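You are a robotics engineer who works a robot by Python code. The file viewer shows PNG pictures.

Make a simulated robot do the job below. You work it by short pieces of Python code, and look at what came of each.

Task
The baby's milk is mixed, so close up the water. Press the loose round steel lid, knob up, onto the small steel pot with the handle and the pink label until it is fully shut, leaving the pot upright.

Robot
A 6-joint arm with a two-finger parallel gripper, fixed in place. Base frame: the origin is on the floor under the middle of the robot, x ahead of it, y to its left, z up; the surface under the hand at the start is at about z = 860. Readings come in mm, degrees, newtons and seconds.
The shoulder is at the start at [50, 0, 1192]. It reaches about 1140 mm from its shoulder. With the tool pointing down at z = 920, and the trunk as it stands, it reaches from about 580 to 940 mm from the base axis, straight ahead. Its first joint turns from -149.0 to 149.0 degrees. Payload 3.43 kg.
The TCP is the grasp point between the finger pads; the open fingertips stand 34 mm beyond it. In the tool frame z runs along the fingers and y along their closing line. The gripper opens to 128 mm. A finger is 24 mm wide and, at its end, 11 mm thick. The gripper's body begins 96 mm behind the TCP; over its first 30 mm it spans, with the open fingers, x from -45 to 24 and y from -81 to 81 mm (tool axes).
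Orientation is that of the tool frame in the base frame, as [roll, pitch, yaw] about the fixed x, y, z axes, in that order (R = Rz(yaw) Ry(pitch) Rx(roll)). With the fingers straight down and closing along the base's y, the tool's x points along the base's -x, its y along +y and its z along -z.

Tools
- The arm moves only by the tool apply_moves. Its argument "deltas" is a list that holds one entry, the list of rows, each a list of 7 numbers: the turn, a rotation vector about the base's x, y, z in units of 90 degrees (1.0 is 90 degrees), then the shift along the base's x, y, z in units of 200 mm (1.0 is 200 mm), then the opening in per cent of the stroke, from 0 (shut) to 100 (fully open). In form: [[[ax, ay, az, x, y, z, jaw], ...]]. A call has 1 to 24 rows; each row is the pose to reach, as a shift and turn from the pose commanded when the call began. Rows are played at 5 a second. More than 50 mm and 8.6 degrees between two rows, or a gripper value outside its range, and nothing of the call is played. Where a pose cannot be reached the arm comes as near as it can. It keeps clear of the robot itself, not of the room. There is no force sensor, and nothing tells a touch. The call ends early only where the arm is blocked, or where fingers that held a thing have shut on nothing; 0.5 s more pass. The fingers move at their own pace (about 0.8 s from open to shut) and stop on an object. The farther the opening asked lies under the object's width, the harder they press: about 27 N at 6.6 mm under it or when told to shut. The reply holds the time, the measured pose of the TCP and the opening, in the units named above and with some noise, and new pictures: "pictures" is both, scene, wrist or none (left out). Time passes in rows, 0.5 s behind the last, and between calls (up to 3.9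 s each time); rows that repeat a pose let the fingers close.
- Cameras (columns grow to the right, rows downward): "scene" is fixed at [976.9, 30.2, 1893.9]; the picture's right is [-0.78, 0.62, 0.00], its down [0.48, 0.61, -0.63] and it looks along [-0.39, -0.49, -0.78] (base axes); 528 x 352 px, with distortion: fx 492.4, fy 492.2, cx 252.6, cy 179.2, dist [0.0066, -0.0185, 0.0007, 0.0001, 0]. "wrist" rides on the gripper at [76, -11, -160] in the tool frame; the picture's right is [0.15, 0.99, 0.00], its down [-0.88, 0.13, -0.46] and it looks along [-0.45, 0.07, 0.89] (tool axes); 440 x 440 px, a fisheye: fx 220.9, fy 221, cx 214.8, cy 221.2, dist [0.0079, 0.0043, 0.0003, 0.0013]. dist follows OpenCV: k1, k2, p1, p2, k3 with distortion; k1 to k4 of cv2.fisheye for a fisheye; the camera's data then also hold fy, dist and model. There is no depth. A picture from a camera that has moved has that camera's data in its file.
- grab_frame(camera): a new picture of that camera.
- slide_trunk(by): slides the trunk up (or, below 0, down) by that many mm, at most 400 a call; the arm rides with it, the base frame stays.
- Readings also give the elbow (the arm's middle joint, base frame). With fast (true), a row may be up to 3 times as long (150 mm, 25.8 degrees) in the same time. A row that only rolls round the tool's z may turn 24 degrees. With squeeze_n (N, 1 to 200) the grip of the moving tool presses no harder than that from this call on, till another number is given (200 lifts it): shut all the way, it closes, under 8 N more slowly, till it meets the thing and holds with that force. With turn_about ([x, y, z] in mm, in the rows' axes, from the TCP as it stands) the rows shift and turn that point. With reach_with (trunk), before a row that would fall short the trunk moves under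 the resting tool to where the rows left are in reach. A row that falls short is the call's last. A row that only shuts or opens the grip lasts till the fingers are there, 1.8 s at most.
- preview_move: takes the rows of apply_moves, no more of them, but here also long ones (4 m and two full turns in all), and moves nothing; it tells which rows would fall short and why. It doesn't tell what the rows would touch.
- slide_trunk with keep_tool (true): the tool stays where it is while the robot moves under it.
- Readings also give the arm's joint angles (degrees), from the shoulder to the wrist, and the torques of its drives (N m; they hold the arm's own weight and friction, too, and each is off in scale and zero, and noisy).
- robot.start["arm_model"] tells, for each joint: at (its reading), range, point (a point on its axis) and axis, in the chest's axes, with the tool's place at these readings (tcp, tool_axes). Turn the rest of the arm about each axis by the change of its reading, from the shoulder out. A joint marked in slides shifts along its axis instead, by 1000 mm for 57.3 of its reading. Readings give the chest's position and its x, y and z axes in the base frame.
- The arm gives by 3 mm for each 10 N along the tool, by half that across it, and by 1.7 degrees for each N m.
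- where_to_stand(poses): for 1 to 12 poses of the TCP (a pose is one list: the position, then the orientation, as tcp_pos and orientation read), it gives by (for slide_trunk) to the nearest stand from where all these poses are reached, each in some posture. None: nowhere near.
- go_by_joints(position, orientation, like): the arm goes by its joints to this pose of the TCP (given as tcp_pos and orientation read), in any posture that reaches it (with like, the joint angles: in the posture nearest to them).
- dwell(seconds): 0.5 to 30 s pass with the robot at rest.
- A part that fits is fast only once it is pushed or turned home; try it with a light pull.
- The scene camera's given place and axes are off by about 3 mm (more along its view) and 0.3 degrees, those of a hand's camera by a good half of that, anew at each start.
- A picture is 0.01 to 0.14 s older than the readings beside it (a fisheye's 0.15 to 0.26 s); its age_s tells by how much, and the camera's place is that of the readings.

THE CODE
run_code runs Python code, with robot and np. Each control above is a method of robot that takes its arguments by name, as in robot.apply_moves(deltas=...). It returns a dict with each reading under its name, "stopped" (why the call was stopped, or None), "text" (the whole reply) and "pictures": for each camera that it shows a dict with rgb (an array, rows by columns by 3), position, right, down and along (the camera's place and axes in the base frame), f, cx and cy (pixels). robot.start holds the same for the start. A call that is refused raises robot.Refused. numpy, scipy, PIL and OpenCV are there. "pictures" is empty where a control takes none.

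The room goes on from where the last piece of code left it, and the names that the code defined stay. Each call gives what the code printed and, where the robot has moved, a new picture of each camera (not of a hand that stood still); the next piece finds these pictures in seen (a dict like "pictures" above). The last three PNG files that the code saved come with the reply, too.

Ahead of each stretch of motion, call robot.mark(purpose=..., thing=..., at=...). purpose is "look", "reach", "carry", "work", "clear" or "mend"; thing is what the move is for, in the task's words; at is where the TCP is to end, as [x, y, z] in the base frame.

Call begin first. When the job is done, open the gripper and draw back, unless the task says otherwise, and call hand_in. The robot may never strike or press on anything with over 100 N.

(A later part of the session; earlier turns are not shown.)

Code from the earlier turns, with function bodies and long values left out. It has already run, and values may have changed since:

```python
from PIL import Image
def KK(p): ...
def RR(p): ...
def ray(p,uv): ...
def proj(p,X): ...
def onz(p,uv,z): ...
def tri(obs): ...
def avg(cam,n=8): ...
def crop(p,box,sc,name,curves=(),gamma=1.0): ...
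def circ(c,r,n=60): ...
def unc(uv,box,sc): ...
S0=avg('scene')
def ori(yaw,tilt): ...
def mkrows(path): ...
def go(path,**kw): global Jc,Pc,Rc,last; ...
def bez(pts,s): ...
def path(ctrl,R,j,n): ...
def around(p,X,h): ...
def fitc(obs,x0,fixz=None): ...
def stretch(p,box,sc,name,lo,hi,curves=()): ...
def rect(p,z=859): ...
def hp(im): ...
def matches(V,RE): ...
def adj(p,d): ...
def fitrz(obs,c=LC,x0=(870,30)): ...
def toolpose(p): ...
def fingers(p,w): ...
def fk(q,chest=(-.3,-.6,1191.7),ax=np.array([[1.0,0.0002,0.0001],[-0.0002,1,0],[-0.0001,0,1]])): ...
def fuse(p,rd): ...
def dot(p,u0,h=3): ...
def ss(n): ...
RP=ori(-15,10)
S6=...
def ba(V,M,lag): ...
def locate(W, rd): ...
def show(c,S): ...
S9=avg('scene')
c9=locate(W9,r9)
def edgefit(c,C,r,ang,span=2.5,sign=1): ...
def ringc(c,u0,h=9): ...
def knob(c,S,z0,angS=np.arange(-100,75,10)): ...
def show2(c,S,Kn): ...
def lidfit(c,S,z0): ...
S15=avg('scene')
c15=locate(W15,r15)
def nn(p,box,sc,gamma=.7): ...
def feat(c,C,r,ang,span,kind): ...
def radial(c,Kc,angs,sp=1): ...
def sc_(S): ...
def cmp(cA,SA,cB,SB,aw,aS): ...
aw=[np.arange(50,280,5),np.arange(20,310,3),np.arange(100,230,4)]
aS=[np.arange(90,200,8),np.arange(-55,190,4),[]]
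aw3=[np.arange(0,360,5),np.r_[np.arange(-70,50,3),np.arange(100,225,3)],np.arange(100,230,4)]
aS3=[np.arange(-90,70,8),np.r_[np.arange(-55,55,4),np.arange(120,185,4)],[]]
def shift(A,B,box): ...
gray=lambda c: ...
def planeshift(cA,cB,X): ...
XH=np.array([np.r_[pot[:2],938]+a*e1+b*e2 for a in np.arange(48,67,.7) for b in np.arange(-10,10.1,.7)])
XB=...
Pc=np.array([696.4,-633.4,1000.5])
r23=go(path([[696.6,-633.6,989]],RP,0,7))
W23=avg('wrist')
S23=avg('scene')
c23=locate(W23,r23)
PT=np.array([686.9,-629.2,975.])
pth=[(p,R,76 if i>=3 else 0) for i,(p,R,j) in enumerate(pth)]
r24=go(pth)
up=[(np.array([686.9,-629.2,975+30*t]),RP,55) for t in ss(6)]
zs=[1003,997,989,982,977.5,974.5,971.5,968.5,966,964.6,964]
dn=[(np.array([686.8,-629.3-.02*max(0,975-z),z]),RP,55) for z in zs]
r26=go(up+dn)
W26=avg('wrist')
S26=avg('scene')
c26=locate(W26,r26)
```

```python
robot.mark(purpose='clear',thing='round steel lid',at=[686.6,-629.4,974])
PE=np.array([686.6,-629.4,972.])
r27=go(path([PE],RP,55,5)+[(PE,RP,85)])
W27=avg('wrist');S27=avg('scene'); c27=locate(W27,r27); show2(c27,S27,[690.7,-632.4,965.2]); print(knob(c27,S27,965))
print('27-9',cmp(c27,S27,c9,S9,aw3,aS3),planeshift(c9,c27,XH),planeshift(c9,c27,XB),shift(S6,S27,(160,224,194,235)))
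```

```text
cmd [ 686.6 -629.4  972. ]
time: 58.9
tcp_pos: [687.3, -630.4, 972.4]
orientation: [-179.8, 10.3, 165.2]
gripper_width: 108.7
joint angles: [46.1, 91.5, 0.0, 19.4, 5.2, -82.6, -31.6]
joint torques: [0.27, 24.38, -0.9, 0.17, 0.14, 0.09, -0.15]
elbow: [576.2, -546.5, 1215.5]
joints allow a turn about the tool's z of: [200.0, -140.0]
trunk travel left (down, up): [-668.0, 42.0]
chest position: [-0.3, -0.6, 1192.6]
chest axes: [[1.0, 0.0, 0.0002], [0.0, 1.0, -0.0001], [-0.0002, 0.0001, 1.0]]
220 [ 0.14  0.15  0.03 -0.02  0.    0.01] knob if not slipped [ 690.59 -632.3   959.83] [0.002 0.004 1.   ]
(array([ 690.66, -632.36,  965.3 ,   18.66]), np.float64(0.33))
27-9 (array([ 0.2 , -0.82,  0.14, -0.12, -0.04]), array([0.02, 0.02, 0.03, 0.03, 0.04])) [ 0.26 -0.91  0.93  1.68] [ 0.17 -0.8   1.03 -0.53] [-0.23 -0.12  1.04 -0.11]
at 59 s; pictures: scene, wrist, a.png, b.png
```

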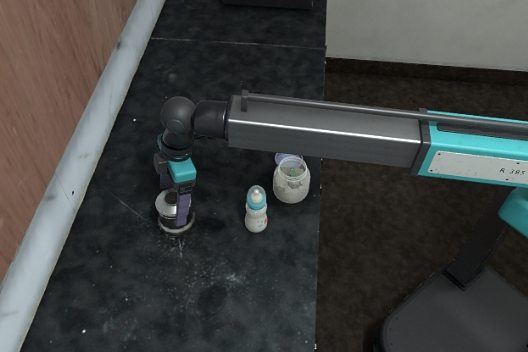

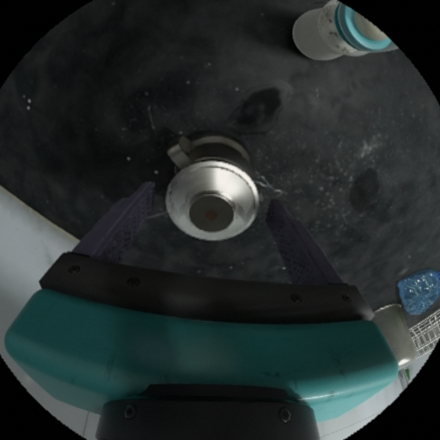

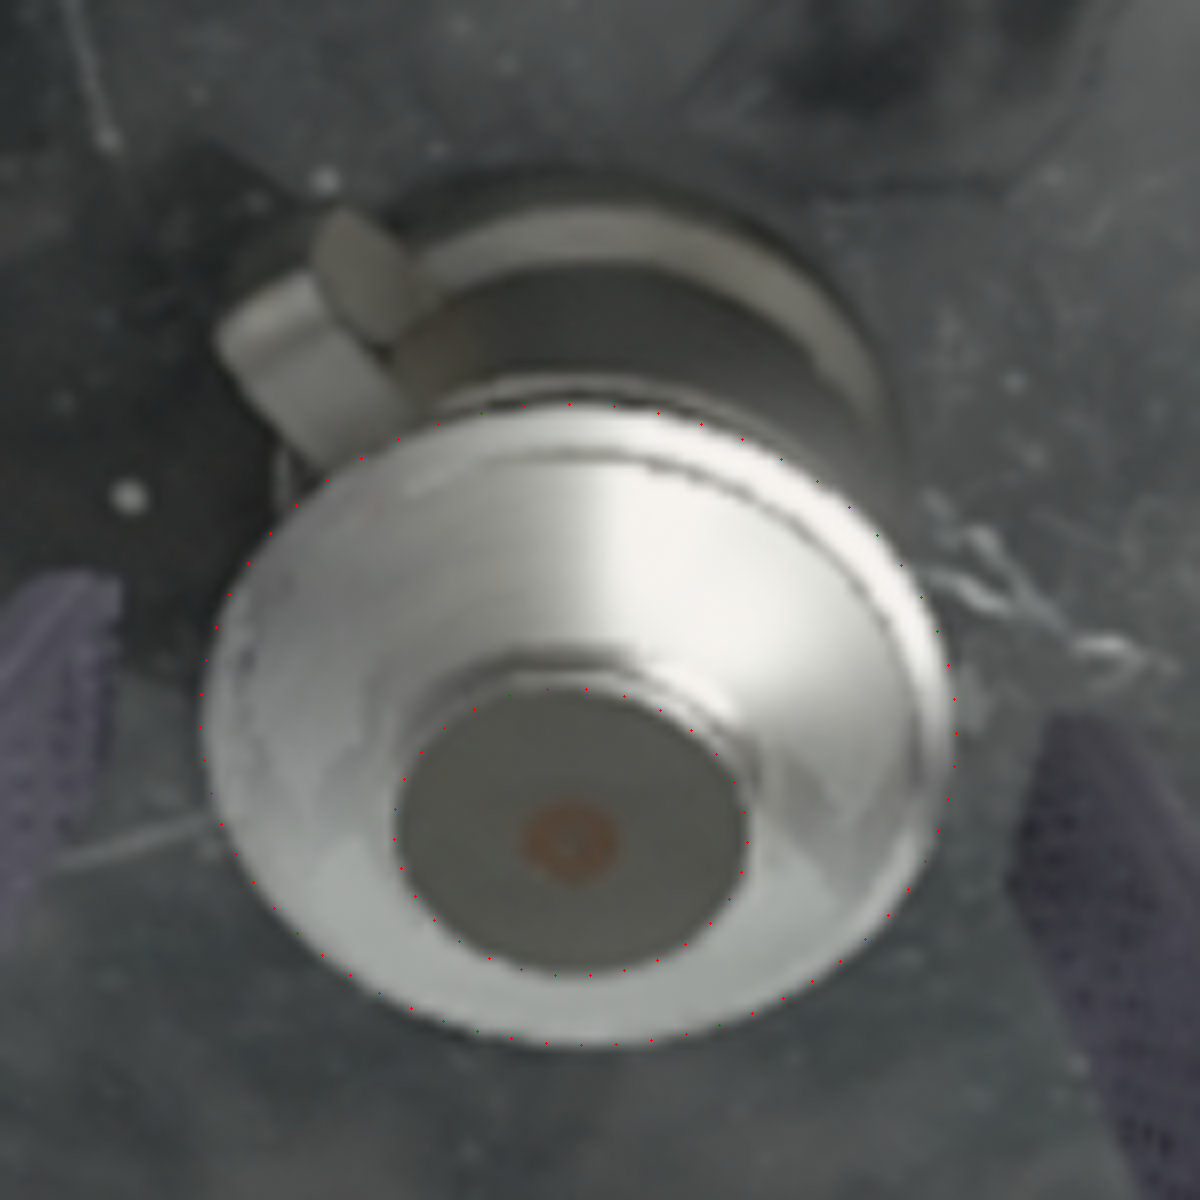

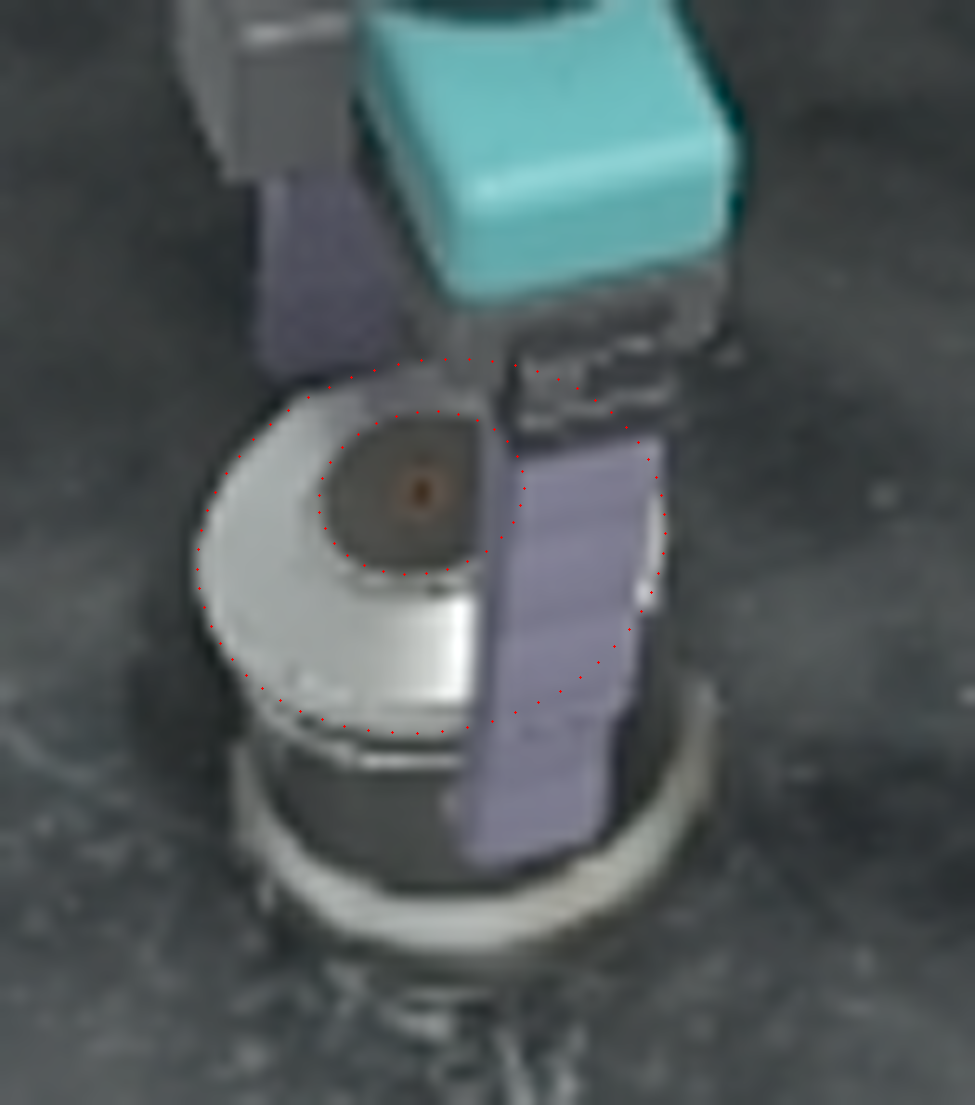

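```python
PF=np.array([655.,-615,1110])
robot.mark(purpose='clear',thing='round steel lid',at=PF.tolist())
r28=go(path([Pc+[0,0,80],PF],RP,100,9))
W28=avg('wrist');S28=avg('scene'); c28=locate(W28,r28)
print('28-15',cmp(c28,S28,c15,S15,aw,aS)); print('vs 27, lid/pot px',shift(S27,S28,(154,200,170,217)),shift(S27,S28,(160,228,190,235)))
print('vs 15',shift(S15,S28,(160,220,194,235)),shift(S15,S28,(176,190,194,211)))
crop(S28,(145,175,210,245),14,'a.png',gamma=.7)
Image.fromarray(np.hstack([crop(S,(130,130,330,320),3,None) for S in (S0,S28)])).save('b.png')
```

```text
cmd [ 655. -615. 1110.]
time: 61.3
tcp_pos: [655.6, -615.2, 1109.8]
orientation: [-179.8, 10.3, 165.2]
gripper_width: 126.6
joint angles: [47.0, 101.0, 0.0, 18.4, 5.3, -92.1, -31.6]
joint torques: [0.46, 21.99, -0.61, 4.43, 0.27, 0.16, -0.2]
elbow: [543.0, -531.6, 1334.7]
joints allow a turn about the tool's z of: [200.0, -140.0]
trunk travel left (down, up): [-668.0, 42.0]
chest position: [-0.3, -0.7, 1192.6]
chest axes: [[1.0, 0.0, 0.0001], [0.0, 1.0, 0.0], [-0.0001, 0.0, 1.0]]
244 [0.15 0.75 0.28 0.02 0.01 0.01] knob if not slipped [ 659.13 -617.1  1097.44] [0.001 0.004 1.   ]
28-15 (array([ 0.25, -0.85,  0.08, -0.23,  0.14]), array([0.05, 0.04, 0.1 , 0.11, 0.1 ]))
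vs 27, lid/pot px [-0.01 -0.09  0.99 -2.31] [ 0.02 -0.02  1.   -1.47]
vs 15 [-0.32 -0.2   1.    0.53] [-0.25 -0.12  0.99  2.33]
at 61 s; pictures: scene, wrist, a.png, b.png
```

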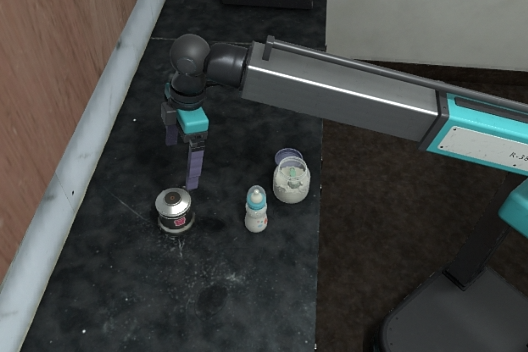

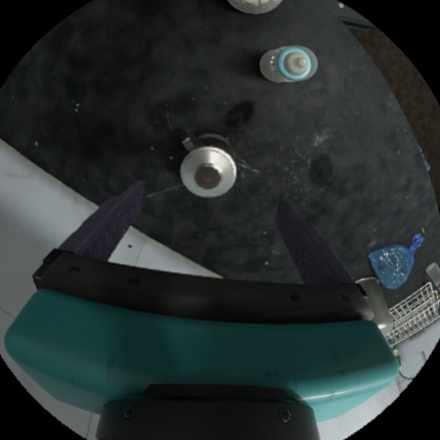

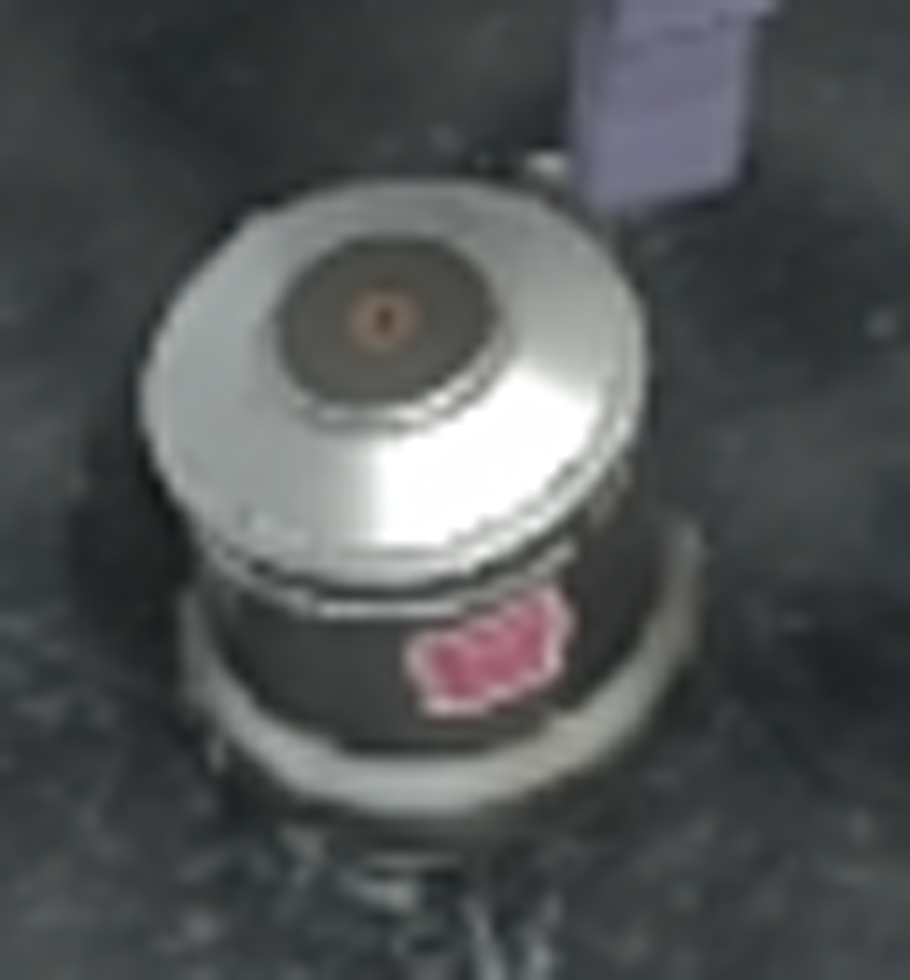

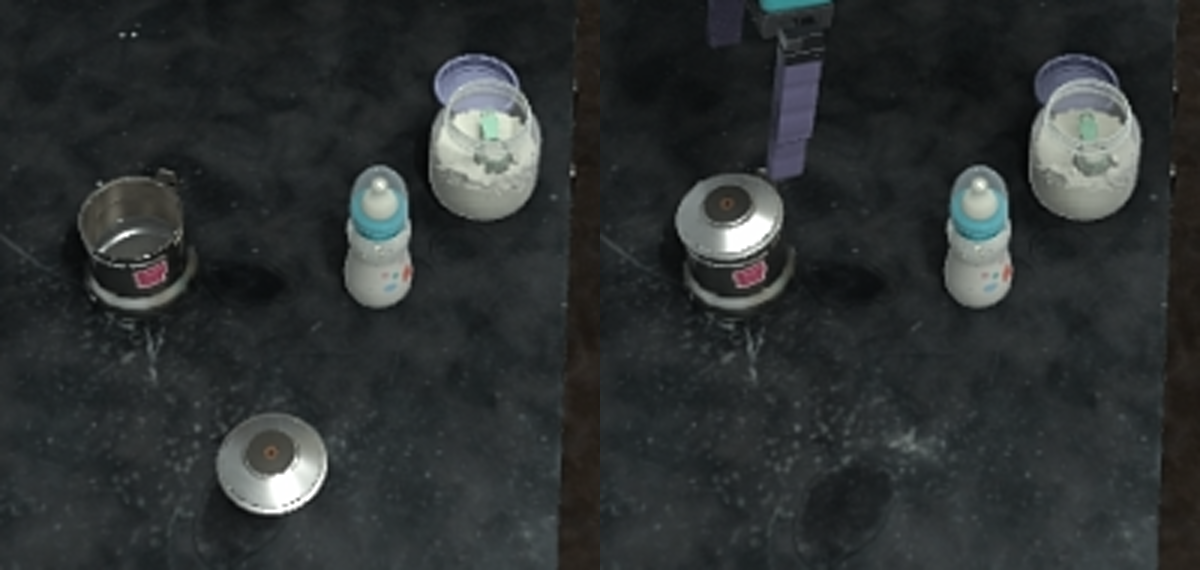

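Request:
hand_in()

```text
Handed in.
```

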